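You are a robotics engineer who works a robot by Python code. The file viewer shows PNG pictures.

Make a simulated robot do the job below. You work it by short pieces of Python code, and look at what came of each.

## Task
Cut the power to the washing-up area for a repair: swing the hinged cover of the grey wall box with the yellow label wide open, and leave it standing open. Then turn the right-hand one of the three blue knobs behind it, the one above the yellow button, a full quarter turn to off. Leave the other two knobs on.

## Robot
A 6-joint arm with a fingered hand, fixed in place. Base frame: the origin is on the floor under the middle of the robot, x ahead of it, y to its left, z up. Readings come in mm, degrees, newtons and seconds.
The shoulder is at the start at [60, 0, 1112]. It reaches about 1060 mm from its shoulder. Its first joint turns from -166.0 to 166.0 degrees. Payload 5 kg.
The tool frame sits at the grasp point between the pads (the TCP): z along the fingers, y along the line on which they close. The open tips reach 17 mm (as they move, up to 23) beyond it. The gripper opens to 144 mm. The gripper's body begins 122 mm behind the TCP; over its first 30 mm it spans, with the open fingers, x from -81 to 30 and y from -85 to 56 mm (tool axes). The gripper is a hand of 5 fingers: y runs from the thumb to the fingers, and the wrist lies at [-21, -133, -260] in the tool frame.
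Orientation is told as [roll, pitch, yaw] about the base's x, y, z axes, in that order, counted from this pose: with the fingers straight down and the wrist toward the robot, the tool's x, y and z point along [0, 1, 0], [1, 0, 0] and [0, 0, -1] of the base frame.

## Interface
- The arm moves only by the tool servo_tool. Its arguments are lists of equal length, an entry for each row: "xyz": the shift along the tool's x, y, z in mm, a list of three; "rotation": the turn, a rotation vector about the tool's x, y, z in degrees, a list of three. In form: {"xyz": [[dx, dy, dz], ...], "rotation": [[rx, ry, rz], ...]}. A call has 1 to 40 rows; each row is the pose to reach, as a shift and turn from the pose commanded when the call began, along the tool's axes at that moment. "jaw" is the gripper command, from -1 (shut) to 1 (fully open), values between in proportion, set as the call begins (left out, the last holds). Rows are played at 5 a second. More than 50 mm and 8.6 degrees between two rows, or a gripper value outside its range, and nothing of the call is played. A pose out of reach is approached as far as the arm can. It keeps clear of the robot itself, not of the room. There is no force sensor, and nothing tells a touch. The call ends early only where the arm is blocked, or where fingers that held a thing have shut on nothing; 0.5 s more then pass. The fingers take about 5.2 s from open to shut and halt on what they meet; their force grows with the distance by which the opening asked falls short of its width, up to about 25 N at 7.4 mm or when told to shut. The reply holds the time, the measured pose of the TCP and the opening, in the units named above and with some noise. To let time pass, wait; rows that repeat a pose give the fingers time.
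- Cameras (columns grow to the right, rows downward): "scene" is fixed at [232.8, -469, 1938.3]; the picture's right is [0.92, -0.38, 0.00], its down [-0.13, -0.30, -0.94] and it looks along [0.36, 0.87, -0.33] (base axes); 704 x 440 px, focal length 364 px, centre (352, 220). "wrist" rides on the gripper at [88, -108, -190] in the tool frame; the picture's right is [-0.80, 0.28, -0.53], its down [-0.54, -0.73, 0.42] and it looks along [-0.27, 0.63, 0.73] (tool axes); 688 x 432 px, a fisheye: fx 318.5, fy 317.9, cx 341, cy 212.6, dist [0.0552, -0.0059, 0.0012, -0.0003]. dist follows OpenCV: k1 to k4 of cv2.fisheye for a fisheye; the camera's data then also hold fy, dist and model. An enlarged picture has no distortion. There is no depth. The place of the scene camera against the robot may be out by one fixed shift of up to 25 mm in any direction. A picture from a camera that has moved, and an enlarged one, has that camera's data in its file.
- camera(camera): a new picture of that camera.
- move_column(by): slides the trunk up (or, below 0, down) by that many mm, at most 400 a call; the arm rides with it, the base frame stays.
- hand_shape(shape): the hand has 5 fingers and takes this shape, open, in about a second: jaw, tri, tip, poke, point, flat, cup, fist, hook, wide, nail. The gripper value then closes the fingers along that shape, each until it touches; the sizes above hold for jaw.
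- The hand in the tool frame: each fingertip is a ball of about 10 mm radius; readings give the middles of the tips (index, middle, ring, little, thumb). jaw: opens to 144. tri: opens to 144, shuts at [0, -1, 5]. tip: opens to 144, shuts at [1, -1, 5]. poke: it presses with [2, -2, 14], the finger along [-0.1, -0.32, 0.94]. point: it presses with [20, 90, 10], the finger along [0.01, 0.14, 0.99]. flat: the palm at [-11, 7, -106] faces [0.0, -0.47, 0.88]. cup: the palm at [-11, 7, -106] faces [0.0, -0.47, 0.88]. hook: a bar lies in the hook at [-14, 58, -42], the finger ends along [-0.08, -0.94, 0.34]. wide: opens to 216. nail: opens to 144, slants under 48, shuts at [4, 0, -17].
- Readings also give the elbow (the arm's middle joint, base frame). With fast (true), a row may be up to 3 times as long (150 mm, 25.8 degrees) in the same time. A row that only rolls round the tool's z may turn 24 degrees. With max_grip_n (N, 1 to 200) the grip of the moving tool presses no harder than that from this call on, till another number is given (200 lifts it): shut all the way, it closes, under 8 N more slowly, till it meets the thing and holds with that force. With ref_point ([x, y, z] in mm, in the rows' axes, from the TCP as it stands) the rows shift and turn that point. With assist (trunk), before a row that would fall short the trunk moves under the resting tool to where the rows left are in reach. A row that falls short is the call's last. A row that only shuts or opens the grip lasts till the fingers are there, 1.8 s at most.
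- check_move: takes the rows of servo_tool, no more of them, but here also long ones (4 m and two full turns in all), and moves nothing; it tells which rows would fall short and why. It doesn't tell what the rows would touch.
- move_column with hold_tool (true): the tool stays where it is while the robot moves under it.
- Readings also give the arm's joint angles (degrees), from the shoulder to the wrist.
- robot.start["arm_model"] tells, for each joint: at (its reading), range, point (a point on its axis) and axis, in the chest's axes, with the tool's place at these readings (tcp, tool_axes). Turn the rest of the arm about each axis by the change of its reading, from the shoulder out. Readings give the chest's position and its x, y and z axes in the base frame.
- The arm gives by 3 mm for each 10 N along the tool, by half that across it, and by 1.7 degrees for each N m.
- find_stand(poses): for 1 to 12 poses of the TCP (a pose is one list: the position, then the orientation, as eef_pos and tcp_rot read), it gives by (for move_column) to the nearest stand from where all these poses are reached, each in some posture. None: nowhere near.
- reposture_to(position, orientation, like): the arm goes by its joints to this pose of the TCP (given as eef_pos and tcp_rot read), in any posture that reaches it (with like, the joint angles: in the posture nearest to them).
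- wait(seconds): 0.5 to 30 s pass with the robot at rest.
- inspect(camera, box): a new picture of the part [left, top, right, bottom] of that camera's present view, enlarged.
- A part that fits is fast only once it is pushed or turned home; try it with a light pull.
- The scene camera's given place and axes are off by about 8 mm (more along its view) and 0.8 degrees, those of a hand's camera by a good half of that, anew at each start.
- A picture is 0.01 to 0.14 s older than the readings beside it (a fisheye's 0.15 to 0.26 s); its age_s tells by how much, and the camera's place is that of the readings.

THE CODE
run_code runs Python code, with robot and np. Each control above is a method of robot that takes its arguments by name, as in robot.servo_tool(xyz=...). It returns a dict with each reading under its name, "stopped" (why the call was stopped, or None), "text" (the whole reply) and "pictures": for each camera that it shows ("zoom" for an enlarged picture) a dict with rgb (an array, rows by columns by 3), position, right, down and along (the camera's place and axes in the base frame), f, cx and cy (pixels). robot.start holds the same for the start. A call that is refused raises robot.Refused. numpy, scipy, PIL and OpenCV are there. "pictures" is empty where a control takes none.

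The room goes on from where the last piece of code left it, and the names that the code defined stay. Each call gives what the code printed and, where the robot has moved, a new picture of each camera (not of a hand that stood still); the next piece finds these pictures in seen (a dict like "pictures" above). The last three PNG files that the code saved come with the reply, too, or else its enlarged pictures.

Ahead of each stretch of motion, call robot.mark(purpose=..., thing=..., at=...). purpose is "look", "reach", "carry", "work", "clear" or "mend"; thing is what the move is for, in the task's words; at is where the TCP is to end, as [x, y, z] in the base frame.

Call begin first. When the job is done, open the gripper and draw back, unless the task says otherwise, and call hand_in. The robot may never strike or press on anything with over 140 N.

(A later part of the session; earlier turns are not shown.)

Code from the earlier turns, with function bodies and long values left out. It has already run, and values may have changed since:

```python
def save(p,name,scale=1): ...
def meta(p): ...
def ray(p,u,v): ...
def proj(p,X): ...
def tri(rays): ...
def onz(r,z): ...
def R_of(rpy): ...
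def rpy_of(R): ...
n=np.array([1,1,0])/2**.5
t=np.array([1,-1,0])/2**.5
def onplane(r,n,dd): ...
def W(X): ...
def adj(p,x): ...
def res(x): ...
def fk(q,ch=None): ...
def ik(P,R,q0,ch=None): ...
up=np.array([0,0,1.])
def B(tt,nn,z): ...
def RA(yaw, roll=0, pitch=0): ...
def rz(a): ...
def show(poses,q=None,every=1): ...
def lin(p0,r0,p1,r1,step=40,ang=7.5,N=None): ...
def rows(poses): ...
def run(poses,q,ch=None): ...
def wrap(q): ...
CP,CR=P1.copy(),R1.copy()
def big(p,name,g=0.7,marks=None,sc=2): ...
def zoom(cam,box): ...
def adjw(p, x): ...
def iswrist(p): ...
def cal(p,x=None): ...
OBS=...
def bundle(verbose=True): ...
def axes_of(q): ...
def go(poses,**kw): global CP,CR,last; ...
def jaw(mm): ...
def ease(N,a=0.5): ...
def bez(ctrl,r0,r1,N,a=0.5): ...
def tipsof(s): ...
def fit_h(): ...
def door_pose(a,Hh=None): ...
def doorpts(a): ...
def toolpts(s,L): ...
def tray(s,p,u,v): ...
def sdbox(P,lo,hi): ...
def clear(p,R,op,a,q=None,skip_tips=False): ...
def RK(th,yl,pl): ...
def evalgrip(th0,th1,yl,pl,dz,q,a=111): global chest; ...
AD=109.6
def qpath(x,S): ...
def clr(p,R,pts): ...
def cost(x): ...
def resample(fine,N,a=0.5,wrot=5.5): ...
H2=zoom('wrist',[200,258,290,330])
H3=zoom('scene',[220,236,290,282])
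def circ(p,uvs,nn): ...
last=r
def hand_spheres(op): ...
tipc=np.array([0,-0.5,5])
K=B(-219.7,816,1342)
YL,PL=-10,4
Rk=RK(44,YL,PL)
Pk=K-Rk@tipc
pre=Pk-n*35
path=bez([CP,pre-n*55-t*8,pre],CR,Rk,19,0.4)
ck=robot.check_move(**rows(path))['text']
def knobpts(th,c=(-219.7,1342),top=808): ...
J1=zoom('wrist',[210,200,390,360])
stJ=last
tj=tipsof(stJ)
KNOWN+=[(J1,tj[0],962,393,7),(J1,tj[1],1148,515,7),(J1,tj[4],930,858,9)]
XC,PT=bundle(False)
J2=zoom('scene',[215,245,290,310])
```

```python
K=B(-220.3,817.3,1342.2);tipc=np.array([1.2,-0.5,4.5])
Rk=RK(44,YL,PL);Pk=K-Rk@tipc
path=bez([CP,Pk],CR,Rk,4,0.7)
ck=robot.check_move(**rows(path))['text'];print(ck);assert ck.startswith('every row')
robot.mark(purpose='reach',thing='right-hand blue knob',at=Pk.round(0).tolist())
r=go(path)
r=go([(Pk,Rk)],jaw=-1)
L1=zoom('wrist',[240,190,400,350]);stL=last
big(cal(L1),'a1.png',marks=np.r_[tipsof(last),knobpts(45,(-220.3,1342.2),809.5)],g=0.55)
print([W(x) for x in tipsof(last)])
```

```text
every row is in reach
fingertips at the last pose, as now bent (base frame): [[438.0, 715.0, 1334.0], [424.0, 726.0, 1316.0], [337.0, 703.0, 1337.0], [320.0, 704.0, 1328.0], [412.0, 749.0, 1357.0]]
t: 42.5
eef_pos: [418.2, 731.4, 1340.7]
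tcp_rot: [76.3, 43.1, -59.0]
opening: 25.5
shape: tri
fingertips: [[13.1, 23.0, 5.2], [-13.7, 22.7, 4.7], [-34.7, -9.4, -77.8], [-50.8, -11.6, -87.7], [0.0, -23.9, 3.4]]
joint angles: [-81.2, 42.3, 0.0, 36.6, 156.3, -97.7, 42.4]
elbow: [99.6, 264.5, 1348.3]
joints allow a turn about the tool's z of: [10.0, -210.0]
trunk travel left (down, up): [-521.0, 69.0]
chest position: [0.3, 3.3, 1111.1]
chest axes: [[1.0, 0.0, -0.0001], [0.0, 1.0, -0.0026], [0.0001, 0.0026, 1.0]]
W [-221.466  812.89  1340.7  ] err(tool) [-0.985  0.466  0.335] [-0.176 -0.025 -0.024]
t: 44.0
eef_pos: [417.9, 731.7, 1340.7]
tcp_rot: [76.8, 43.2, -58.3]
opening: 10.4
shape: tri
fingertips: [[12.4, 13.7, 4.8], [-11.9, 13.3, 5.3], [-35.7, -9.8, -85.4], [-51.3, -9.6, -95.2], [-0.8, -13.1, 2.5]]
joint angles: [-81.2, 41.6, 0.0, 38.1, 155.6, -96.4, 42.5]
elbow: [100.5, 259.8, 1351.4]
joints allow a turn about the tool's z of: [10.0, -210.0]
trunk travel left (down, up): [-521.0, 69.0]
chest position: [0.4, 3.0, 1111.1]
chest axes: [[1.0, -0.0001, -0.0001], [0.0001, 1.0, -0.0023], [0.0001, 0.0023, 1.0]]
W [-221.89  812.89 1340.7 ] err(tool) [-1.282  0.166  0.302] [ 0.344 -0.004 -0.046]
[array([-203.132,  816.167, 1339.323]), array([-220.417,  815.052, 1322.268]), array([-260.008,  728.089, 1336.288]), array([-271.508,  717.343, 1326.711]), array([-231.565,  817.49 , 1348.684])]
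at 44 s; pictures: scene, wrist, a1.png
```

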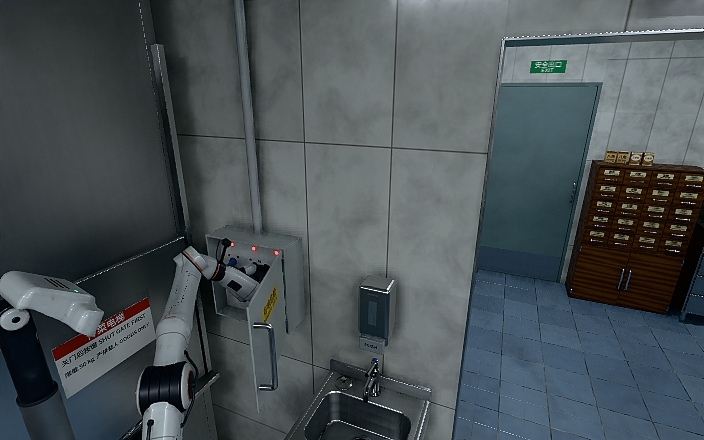

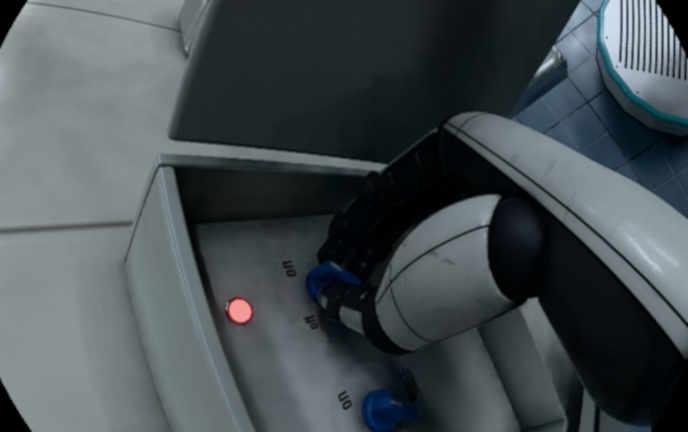

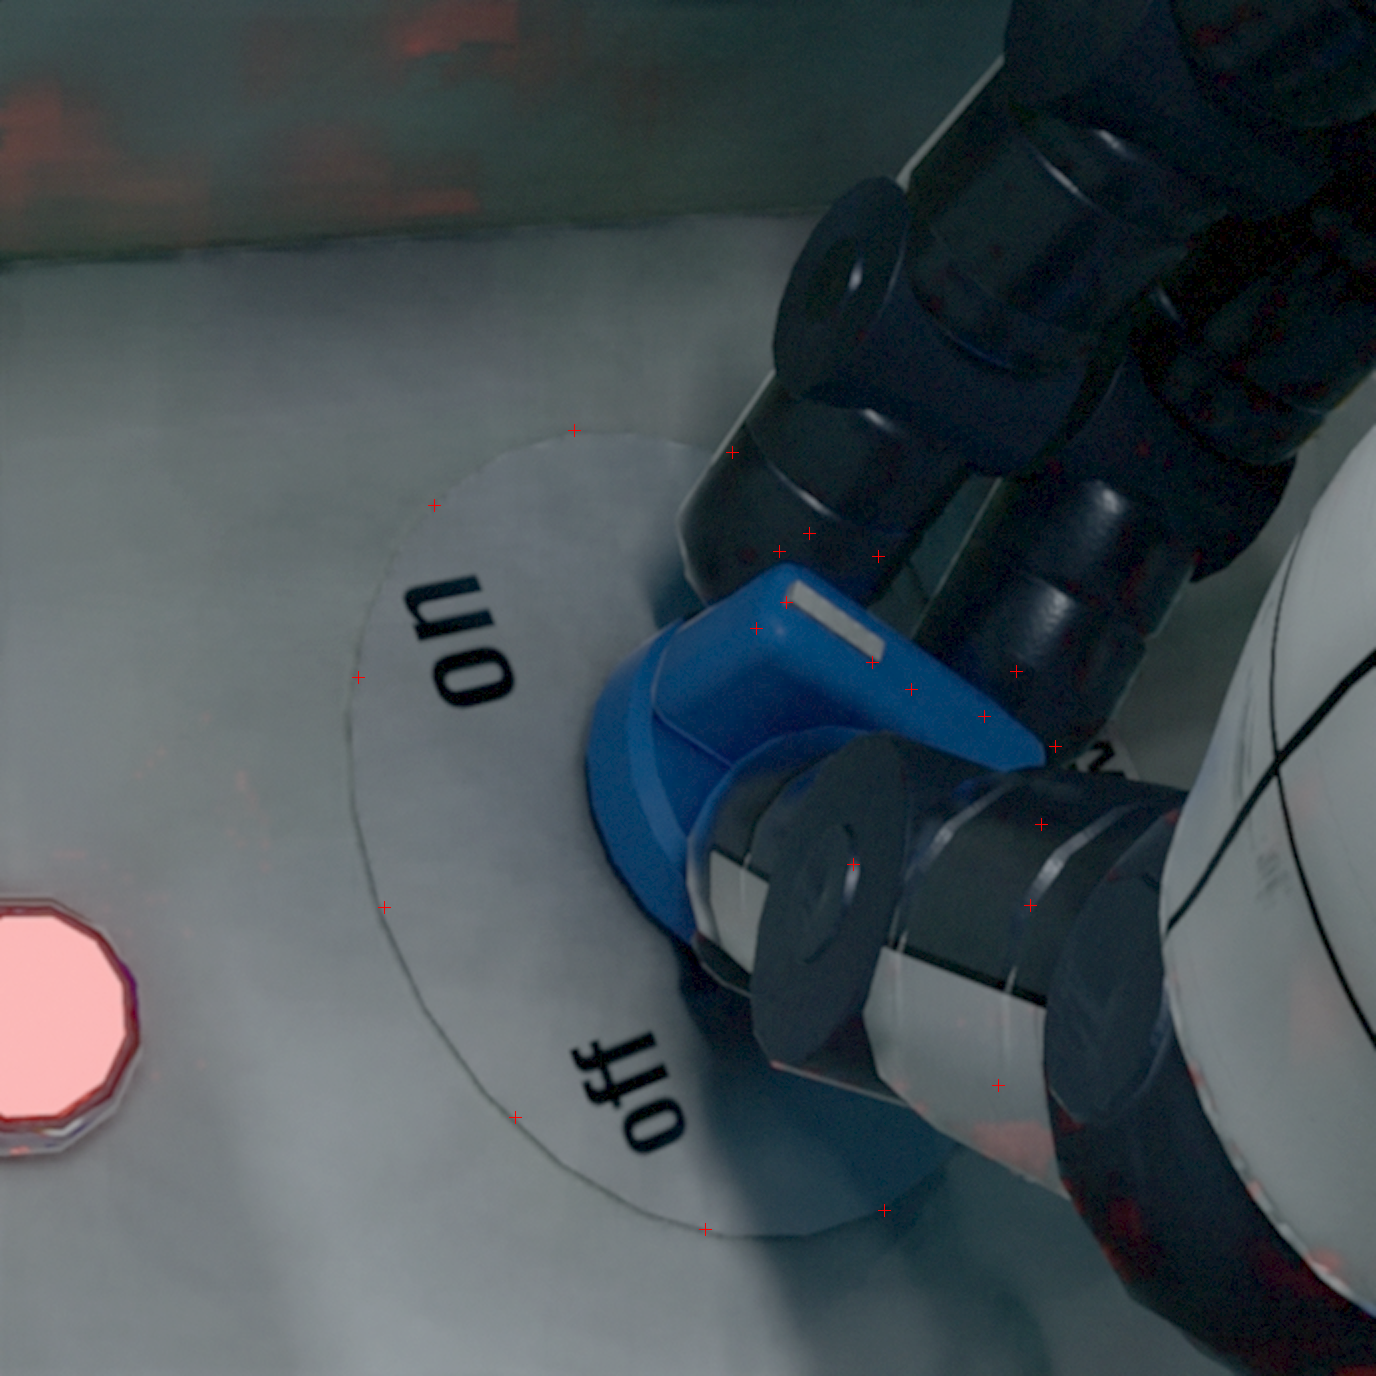

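```python
def kpose(th):
    R=RK(th,YL,PL);return K-R@tipc,R
path=[kpose(44-91*s) for s in ease(18,0.6)]
ck=robot.check_move(**rows(path))['text'];print(ck);assert ck.startswith('every row')
robot.mark(purpose='work',thing='right-hand blue knob',at=path[-1][0].round(0).tolist())
r=go(path)
M1=zoom('wrist',[240,190,400,350]);stM=last
big(cal(M1),'a1.png',marks=knobpts(-45,(-220.3,1342.2),809),g=0.55)
M2=zoom('scene',[205,230,310,330]);big(cal(M2),'a2.png',g=0.6)
print([W(x) for x in tipsof(last)])
```

```text
every row is in reach
fingertips at the last pose, as now bent (base frame): [[422.0, 732.0, 1361.0], [434.0, 718.0, 1343.0], [362.0, 667.0, 1303.0], [362.0, 653.0, 1291.0], [417.0, 740.0, 1332.0]]
t: 48.0
eef_pos: [419.1, 730.9, 1339.9]
tcp_rot: [95.7, -46.3, -58.4]
opening: 9.6
shape: tri
fingertips: [[11.7, 13.1, 5.3], [-12.9, 12.0, 3.7], [-35.5, -6.3, -93.3], [-52.2, -8.1, -100.0], [0.3, -13.8, 3.0]]
joint angles: [-80.4, 41.5, 0.0, 73.5, 90.9, -107.8, 26.4]
elbow: [104.2, 261.0, 1350.7]
joints allow a turn about the tool's z of: [190.0, -150.0]
trunk travel left (down, up): [-521.0, 69.0]
chest position: [0.3, 3.5, 1111.1]
chest axes: [[1.0, 0.0001, -0.0001], [-0.0001, 1.0, -0.0027], [0.0001, 0.0027, 1.0]]
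W [-220.476  813.173 1339.9  ] err(tool) [-0.542 -1.558  0.234] [ 0.779 -0.058 -0.143]
[array([-219.277,  817.114, 1357.778]), array([-202.492,  813.99 , 1339.961]), array([-214.048,  719.829, 1304.538]), array([-204.263,  712.35 , 1291.296]), array([-229.485,  818.357, 1330.335])]
at 48 s; pictures: scene, wrist, a1.png, a2.png
```

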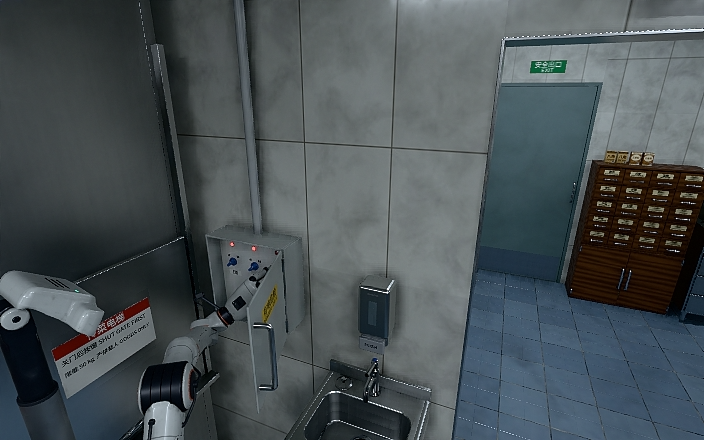

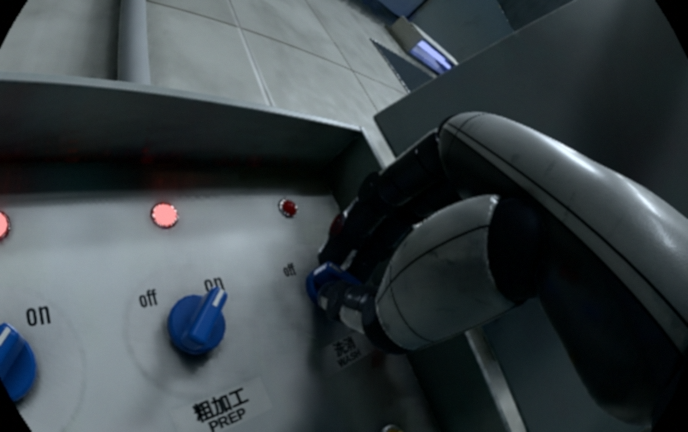

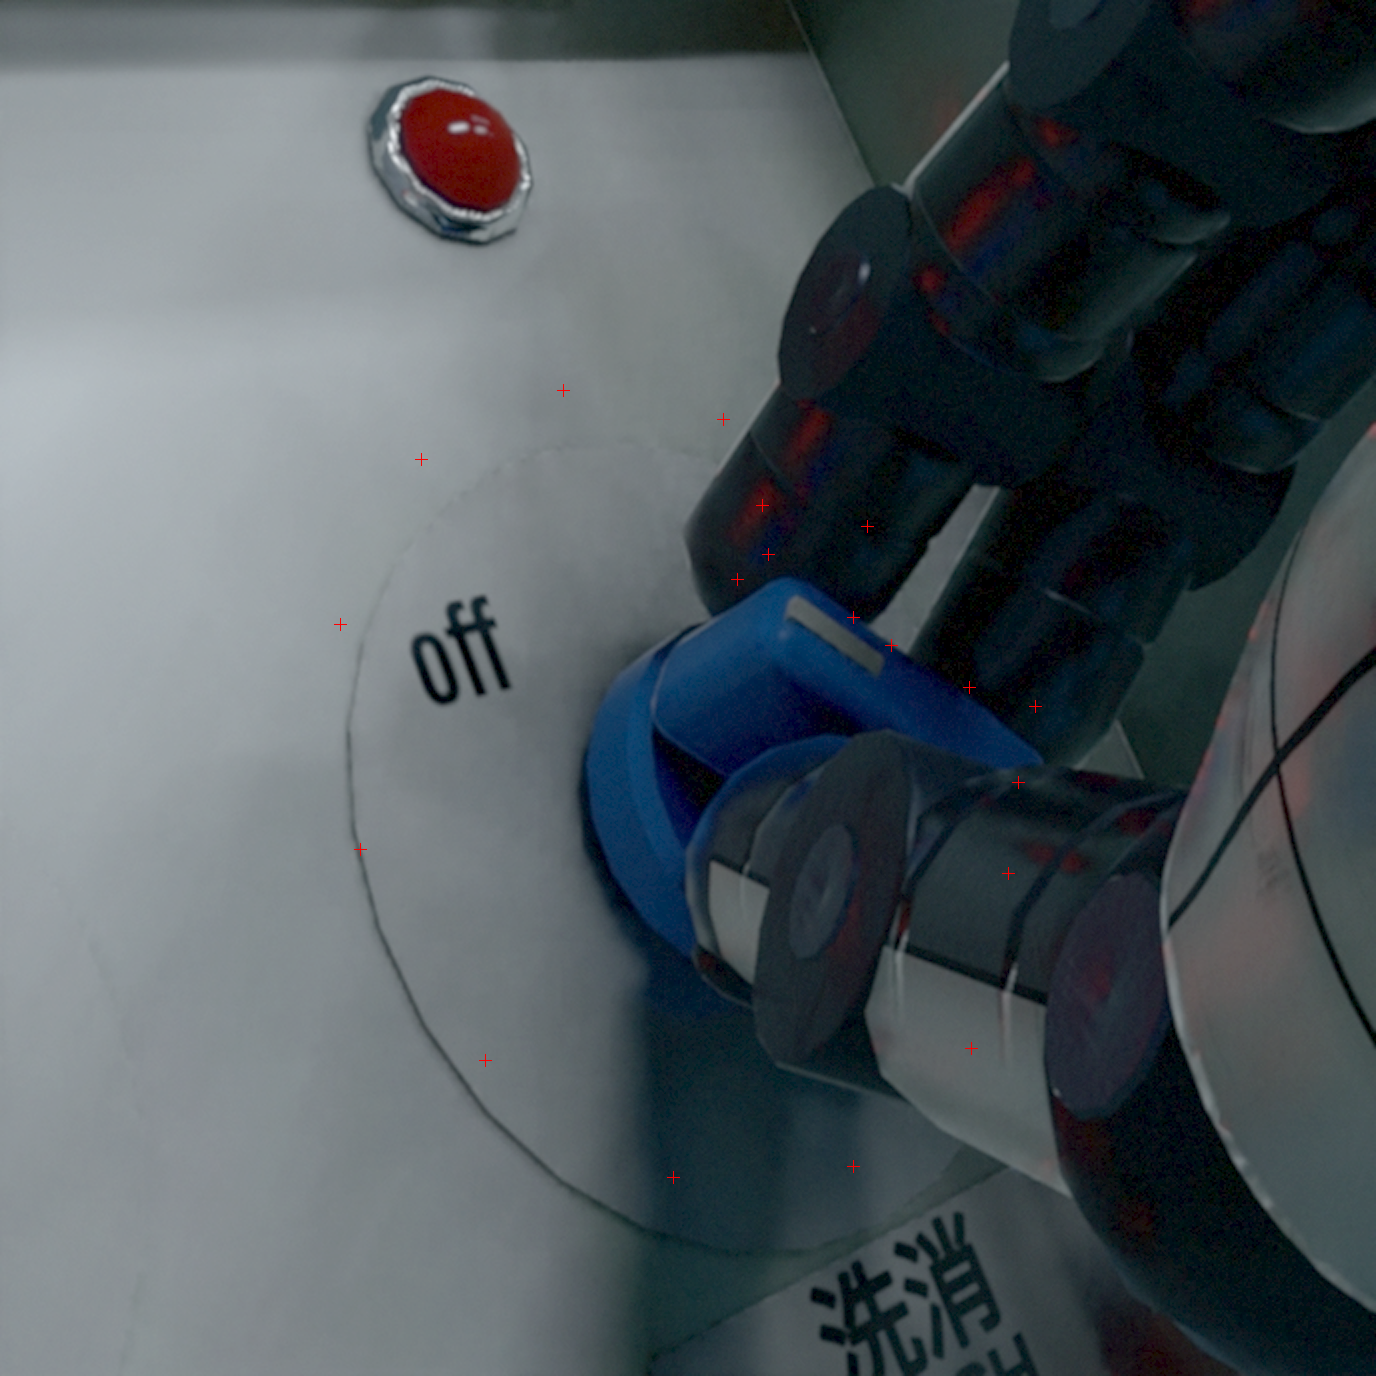

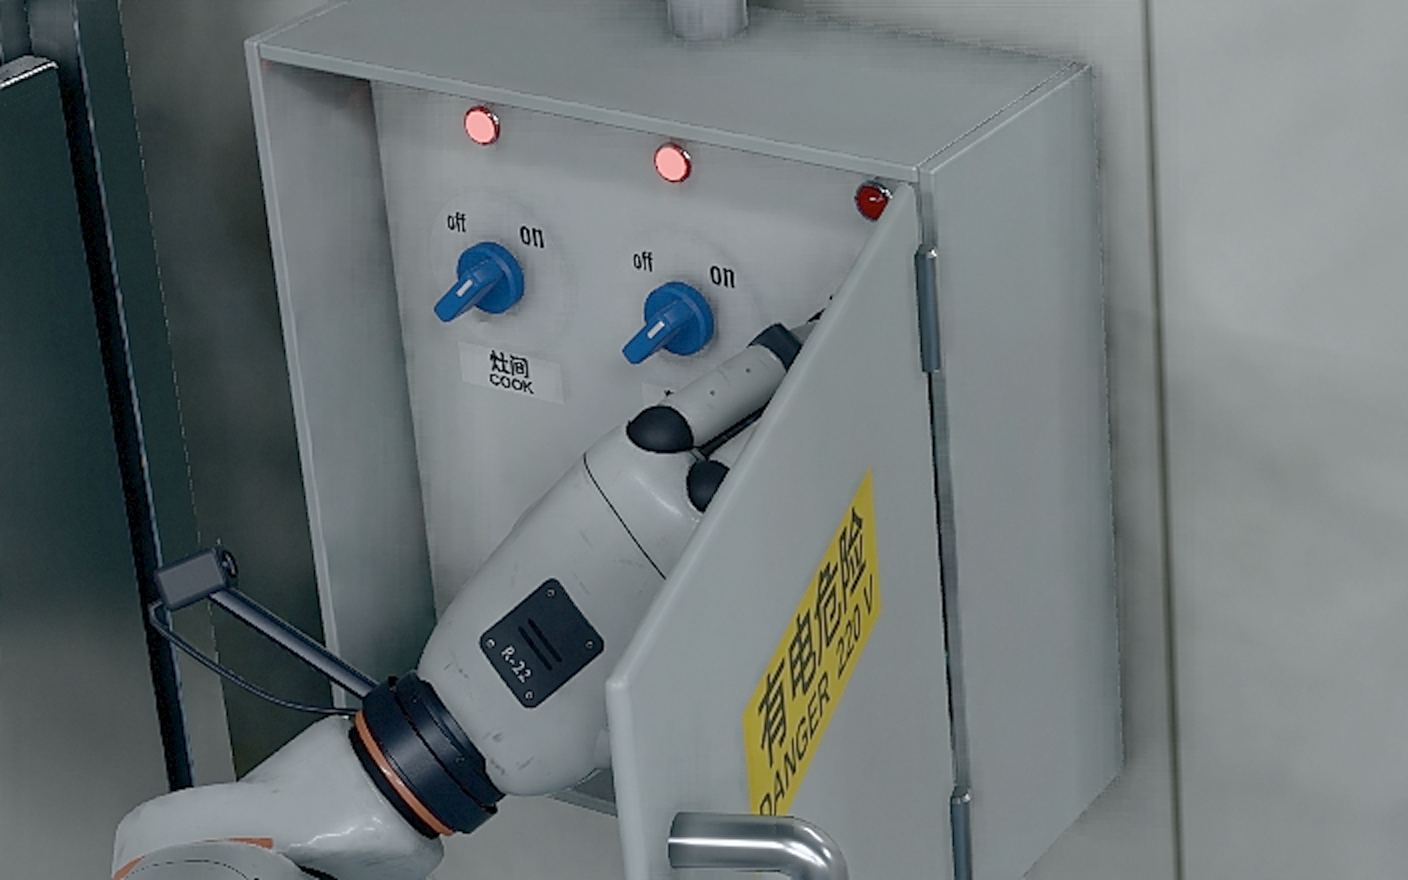

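```python
def ang(p,a,b,nn=809):
    A=W(onplane(ray(cal(p),a[0]/2,a[1]/2),n,nn));Bq=W(onplane(ray(cal(p),b[0]/2,b[1]/2),n,nn));d=A-Bq
    return np.degrees(np.arctan2(d[0],d[2]))
a0=ang(L1,(793,590),(882,652));a1=ang(M1,(792,606),(882,668));print(a0,a1)
assert abs(a0-a1-90)<3
Pend=B(-290,640,1335)
path=bez([CP,CP-n*70,Pend+n*45+t*35,Pend],CR,CR,15,0.7)
q=np.array(last['joint angles'])
for i,(p,R) in enumerate(path):
    q,e=ik(p,R,q);print(i,W(p).round(0),q.round(0),min(clear(p,R,22,AD,q).values()),min(clear(p,R,min(144,22+32*0.2*(i+1)),AD,q).values()))
robot.mark(purpose='clear',thing='right-hand blue knob',at=Pend.round(0).tolist())
r=go([(CP,CR)],jaw=jaw(22))
N1=zoom('wrist',[240,190,400,350]);big(cal(N1),'a1.png',g=0.55)
```

```text
44.890967856308656 -46.703426192726546
0 [-220.  807. 1341.] [ -81.   42.    0.   74.   92. -109.   27.] (11.4, 59) (11.4, 59)
1 [-220.  797. 1341.] [ -81.   40.    0.   76.   93. -110.   28.] (14.9, 59) (12.7, 23)
2 [-222.  785. 1341.] [ -82.   39.    0.   78.   94. -112.   30.] (20.1, 59) (15.0, 21)
3 [-224.  772. 1341.] [ -83.   38.    0.   81.   95. -114.   31.] (26.8, 59) (19.2, 21)
4 [-227.  757. 1340.] [ -84.   36.    0.   83.   97. -116.   33.] (35.2, 59) (25.6, 21)
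5 [-232.  741. 1339.] [ -85.   35.    0.   86.   99. -118.   34.] (45.1, 59) (33.4, 21)
6 [-238.  725. 1339.] [ -87.   34.    0.   88.  101. -120.   35.] (56.2, 59) (42.5, 21)
7 [-245.  709. 1338.] [ -88.   33.    0.   89.  103. -123.   37.] (68.1, 59) (52.4, 21)
8 [-253.  695. 1337.] [ -90.   32.    0.   90.  105. -125.   38.] (80.3, 59) (62.7, 21)
9 [-261.  681. 1336.] [ -91.   31.    0.   91.  107. -127.   39.] (92.4, 59) (72.8, 21)
10 [-269.  669. 1336.] [ -93.   31.    0.   92.  109. -129.   40.] (103.8, 59) (82.2, 21)
11 [-276.  659. 1335.] [ -94.   31.    0.   92.  111. -131.   41.] (112.5, 85) (90.4, 21)
12 [-282.  650. 1335.] [ -95.   31.    0.   93.  112. -132.   41.] (106.4, 85) (97.0, 21)
13 [-287.  644. 1335.] [ -96.   31.    0.   93.  113. -133.   42.] (101.7, 85) (101.5, 21)
14 [-290.  640. 1335.] [ -96.   31.    0.   93.  114. -134.   42.] (98.7, 85) (98.7, 85)
t: 50.2
eef_pos: [419.2, 730.4, 1340.1]
tcp_rot: [96.5, -46.1, -59.4]
opening: 20.6
shape: tri
fingertips: [[11.6, 20.3, 6.1], [-13.1, 21.2, 5.2], [-34.8, -9.1, -77.9], [-51.8, -12.4, -88.9], [0.8, -24.8, 4.7]]
joint angles: [-80.3, 42.0, 0.0, 73.0, 91.2, -108.6, 26.9]
elbow: [107.9, 263.1, 1350.7]
joints allow a turn about the tool's z of: [190.0, -150.0]
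trunk travel left (down, up): [-521.0, 69.0]
chest position: [0.2, 3.4, 1111.1]
chest axes: [[1.0, 0.0001, 0.0], [-0.0001, 1.0, -0.0025], [0.0, 0.0025, 1.0]]
W [-220.052  812.89  1340.1  ] err(tool) [-0.729 -1.08   0.043] [ 0.069  0.021 -0.018]
at 50 s; pictures: scene, wrist, a1.png
```

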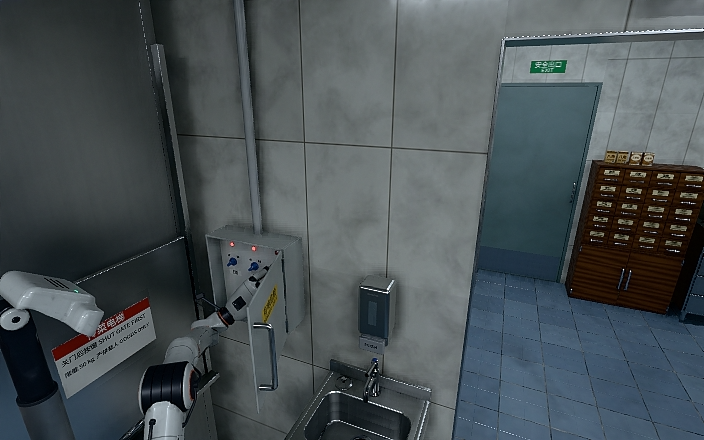

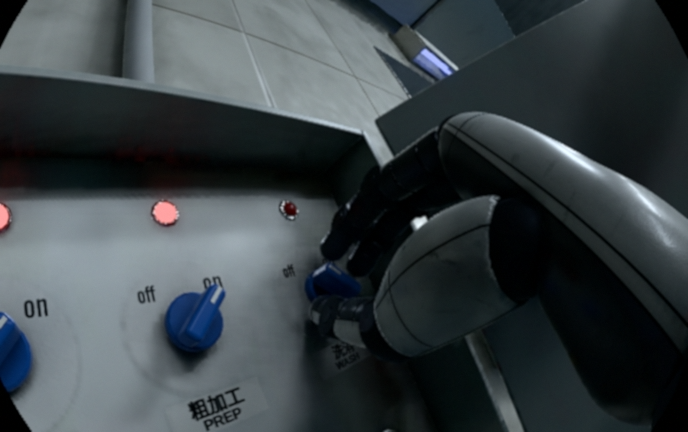

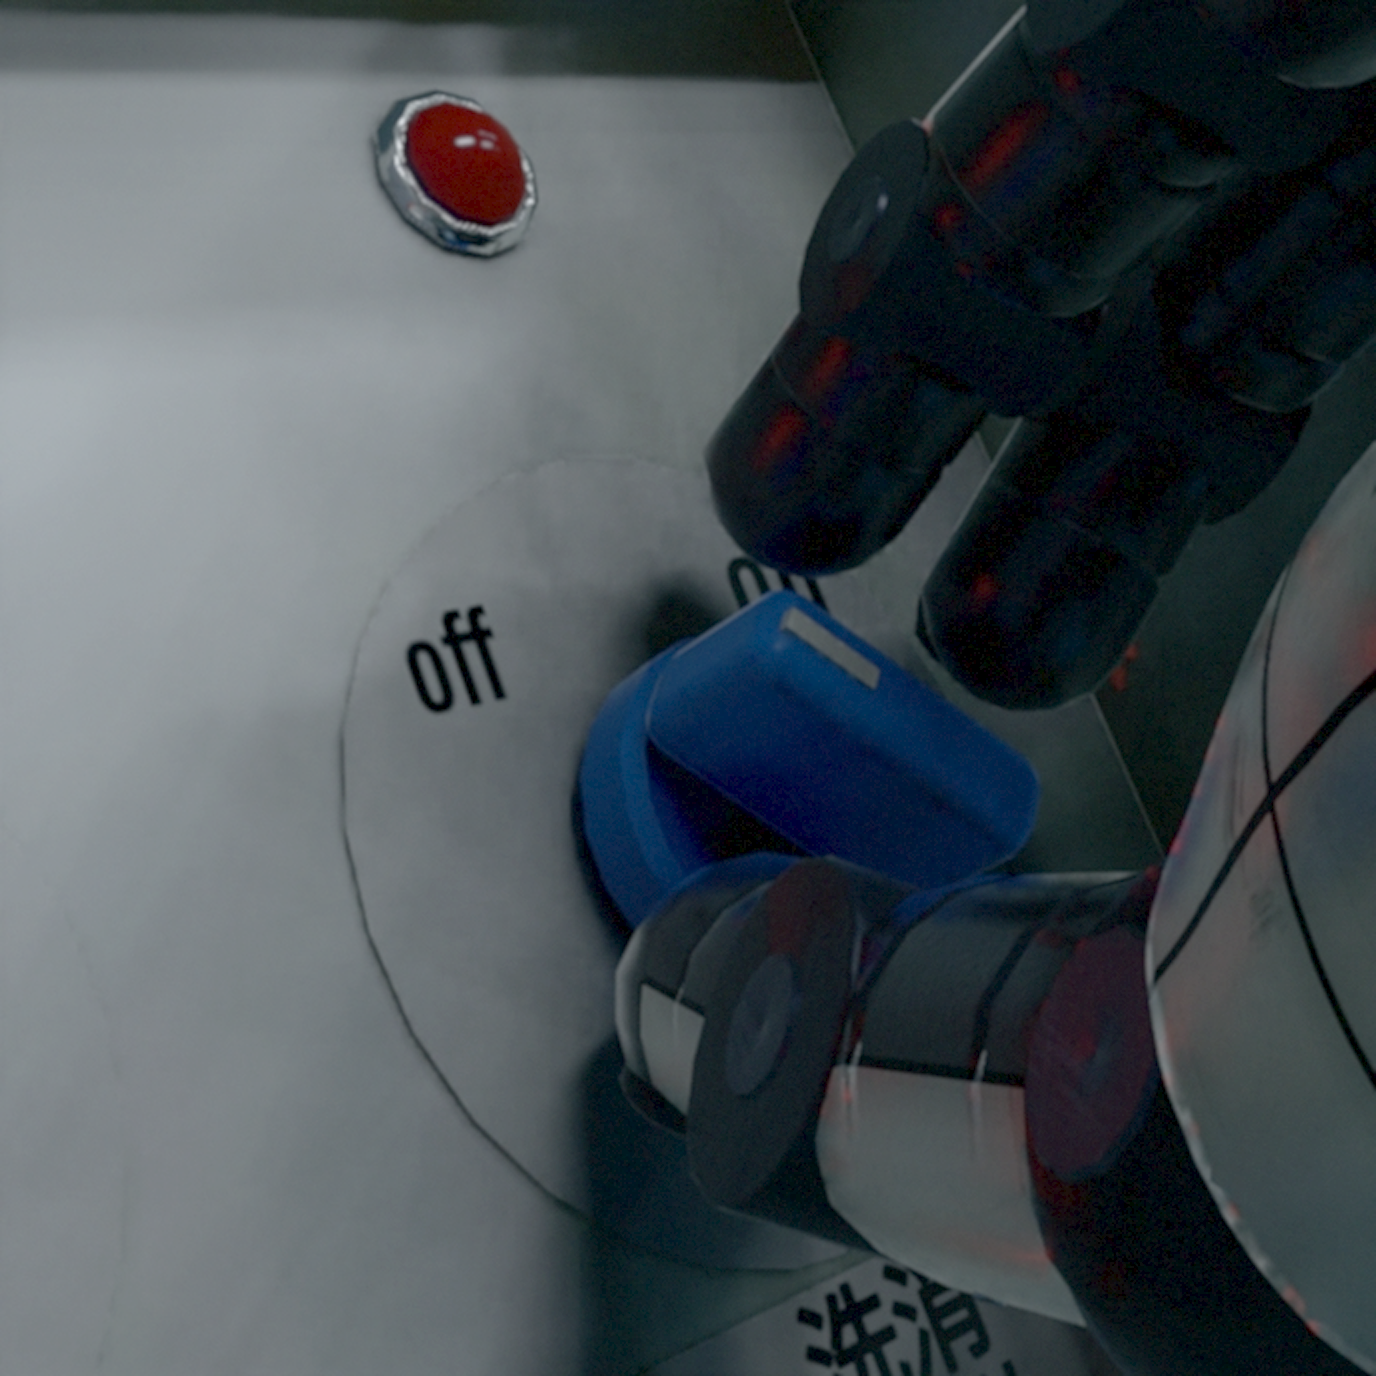

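```python
print(ang(N1,(787,617),(877,680)))
Pend=B(-295,615,1335);Rend=rz(12)@CR
path=bez([CP,CP-n*90,Pend+n*50+t*35,Pend],CR,CR,15,0.6)
path=[(p,rz(12*max(0,(i-3)/11)**1.5)@R) for i,(p,R) in enumerate(path)]
q=np.array(last['joint angles']);cl=[]
for i,(p,R) in enumerate(path):
    q,e=ik(p,R,q);cl.append(min(clear(p,R,min(144,22+32*0.2*(i+2)),AD,q).values())[0])
print(cl,clear(*path[-1],144,AD,q))
ck=robot.check_move(**rows(path))['text'];print(ck);assert ck.startswith('every row') and min(cl)>6
robot.mark(purpose='clear',thing='right-hand blue knob',at=Pend.round(0).tolist())
r=go(path,jaw=1)
c=proj(cal(robot.camera(camera='wrist')['pictures']['wrist']),B(-280,830,1330))[0]
O1=zoom('wrist',[max(0,c[0]-120),max(0,c[1]-90),c[0]+120,min(432,c[1]+90)]);big(O1,'a1.png',g=0.6)
O2=zoom('scene',[195,225,320,420]);big(cal(O2),'a2.png',marks=doorpts(109.7))
```

```text
-45.85064010752233
[10.6, 12.4, 16.0, 22.1, 29.5, 38.0, 47.4, 57.3, 67.3, 77.0, 85.8, 93.4, 98.9, 102.2, 103.2] {'door': (97.1, 25), 'handle': (165.6, 63), 'right': (162.2, 17), 'top': (156.3, 0), 'left': (189.2, 68), 'bot': (199.2, 68), 'gate': (132.0, 85)}
every row is in reach
fingertips at the last pose, as now bent (base frame): [[233.0, 643.0, 1359.0], [247.0, 631.0, 1341.0], [189.0, 576.0, 1297.0], [191.0, 562.0, 1283.0], [217.0, 660.0, 1318.0]]
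t: 54.2
eef_pos: [226.4, 643.5, 1335.3]
tcp_rot: [96.4, -46.5, -47.7]
opening: 139.9
shape: tri
fingertips: [[12.4, 82.3, 4.5], [-12.3, 81.6, 6.4], [-34.8, -9.1, -77.9], [-51.2, -12.6, -87.5], [0.2, -83.4, 3.0]]
joint angles: [-96.7, 21.5, 0.0, 106.5, 102.7, -123.9, 44.0]
elbow: [41.7, 164.8, 1426.5]
joints allow a turn about the tool's z of: [190.0, -160.0]
trunk travel left (down, up): [-521.0, 69.0]
chest position: [-1.0, 2.3, 1111.7]
chest axes: [[1.0, 0.0, 0.0004], [0.0, 1.0, -0.002], [-0.0004, 0.002, 1.0]]
W [-294.934  615.112 1335.3  ] err(tool) [0.15  0.258 0.133] [-0.092 -0.296 -0.439]
at 54 s; pictures: scene, wrist, a1.png, a2.png
```

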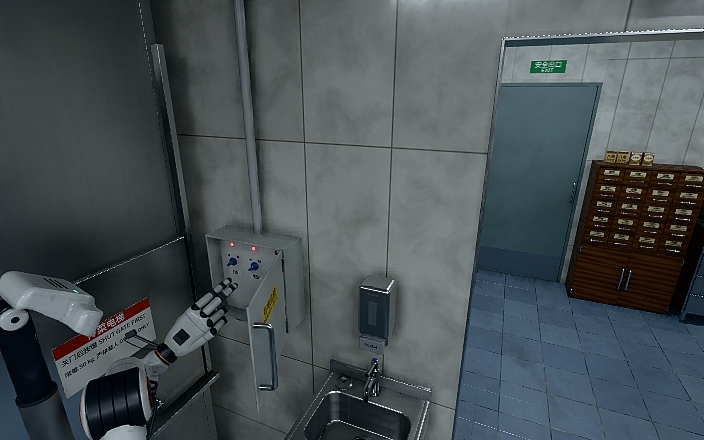

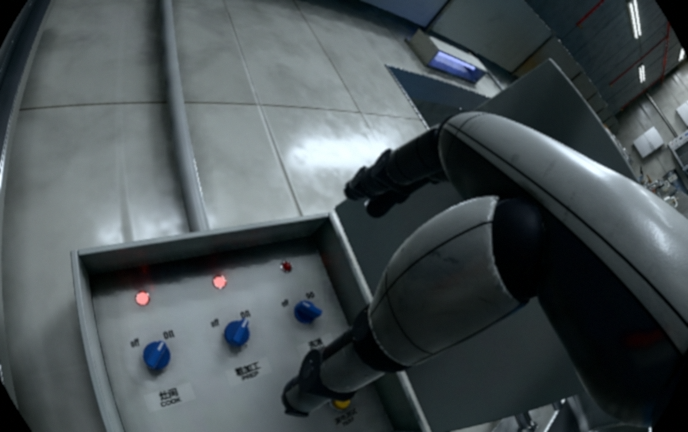

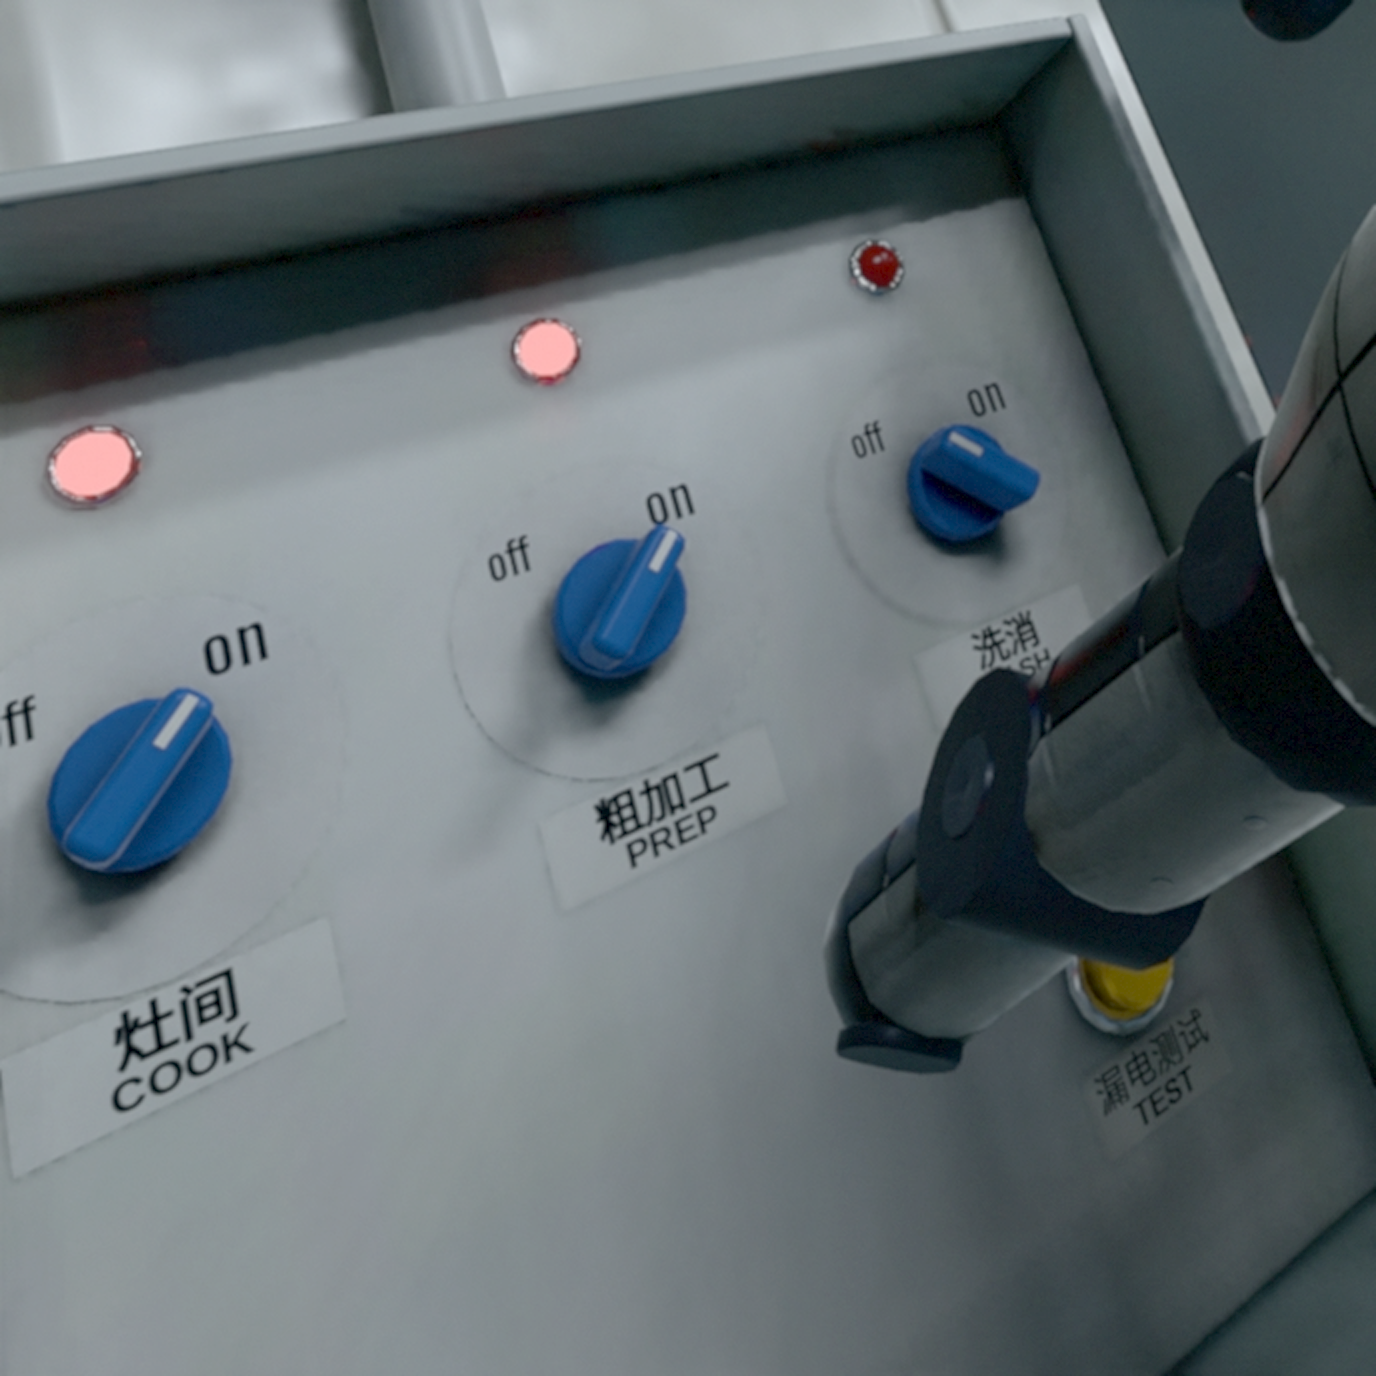

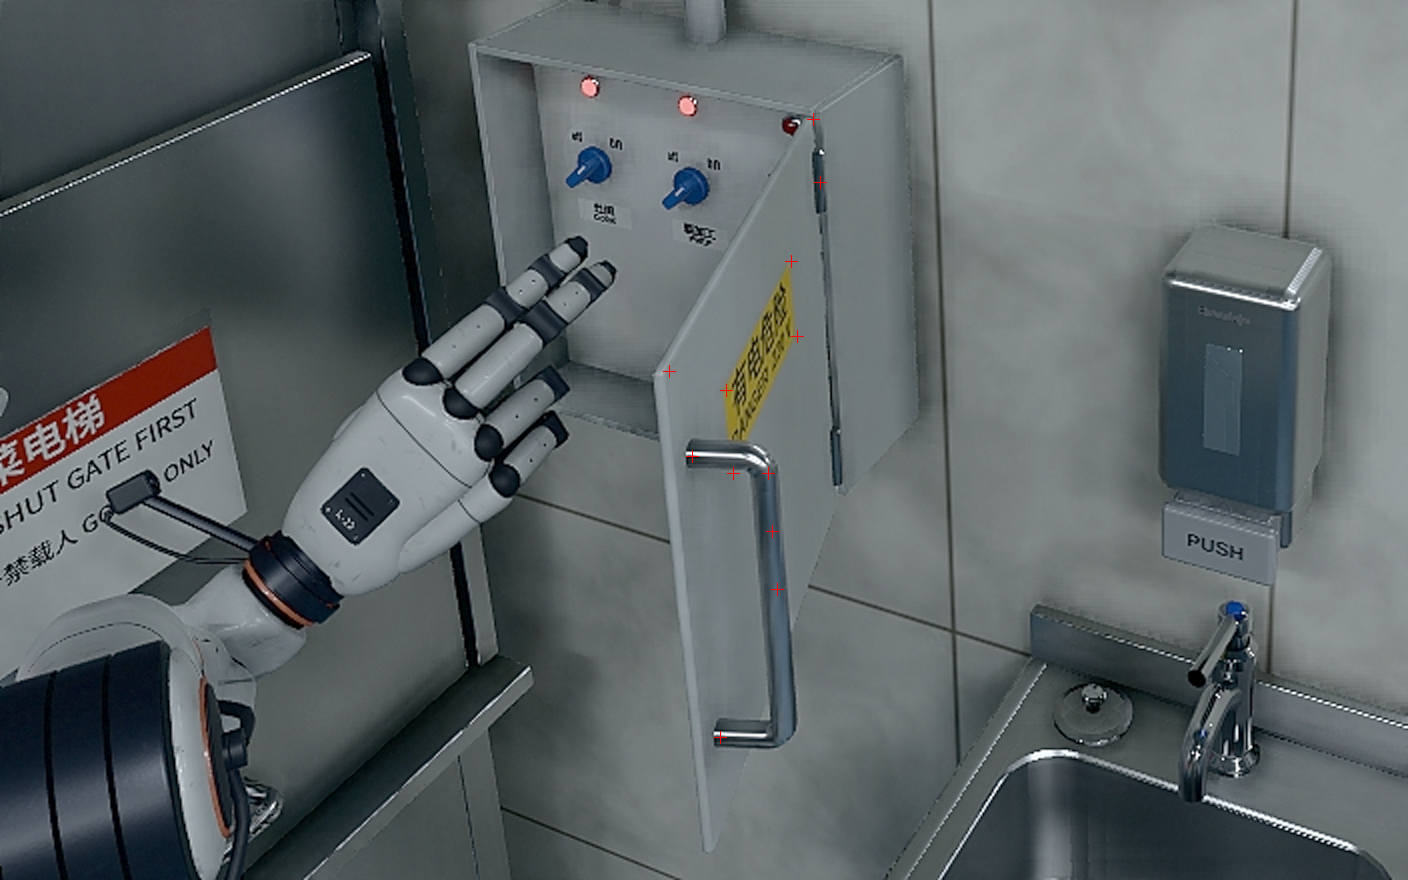

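Request:
hand_in()

```text
Handed in.
```

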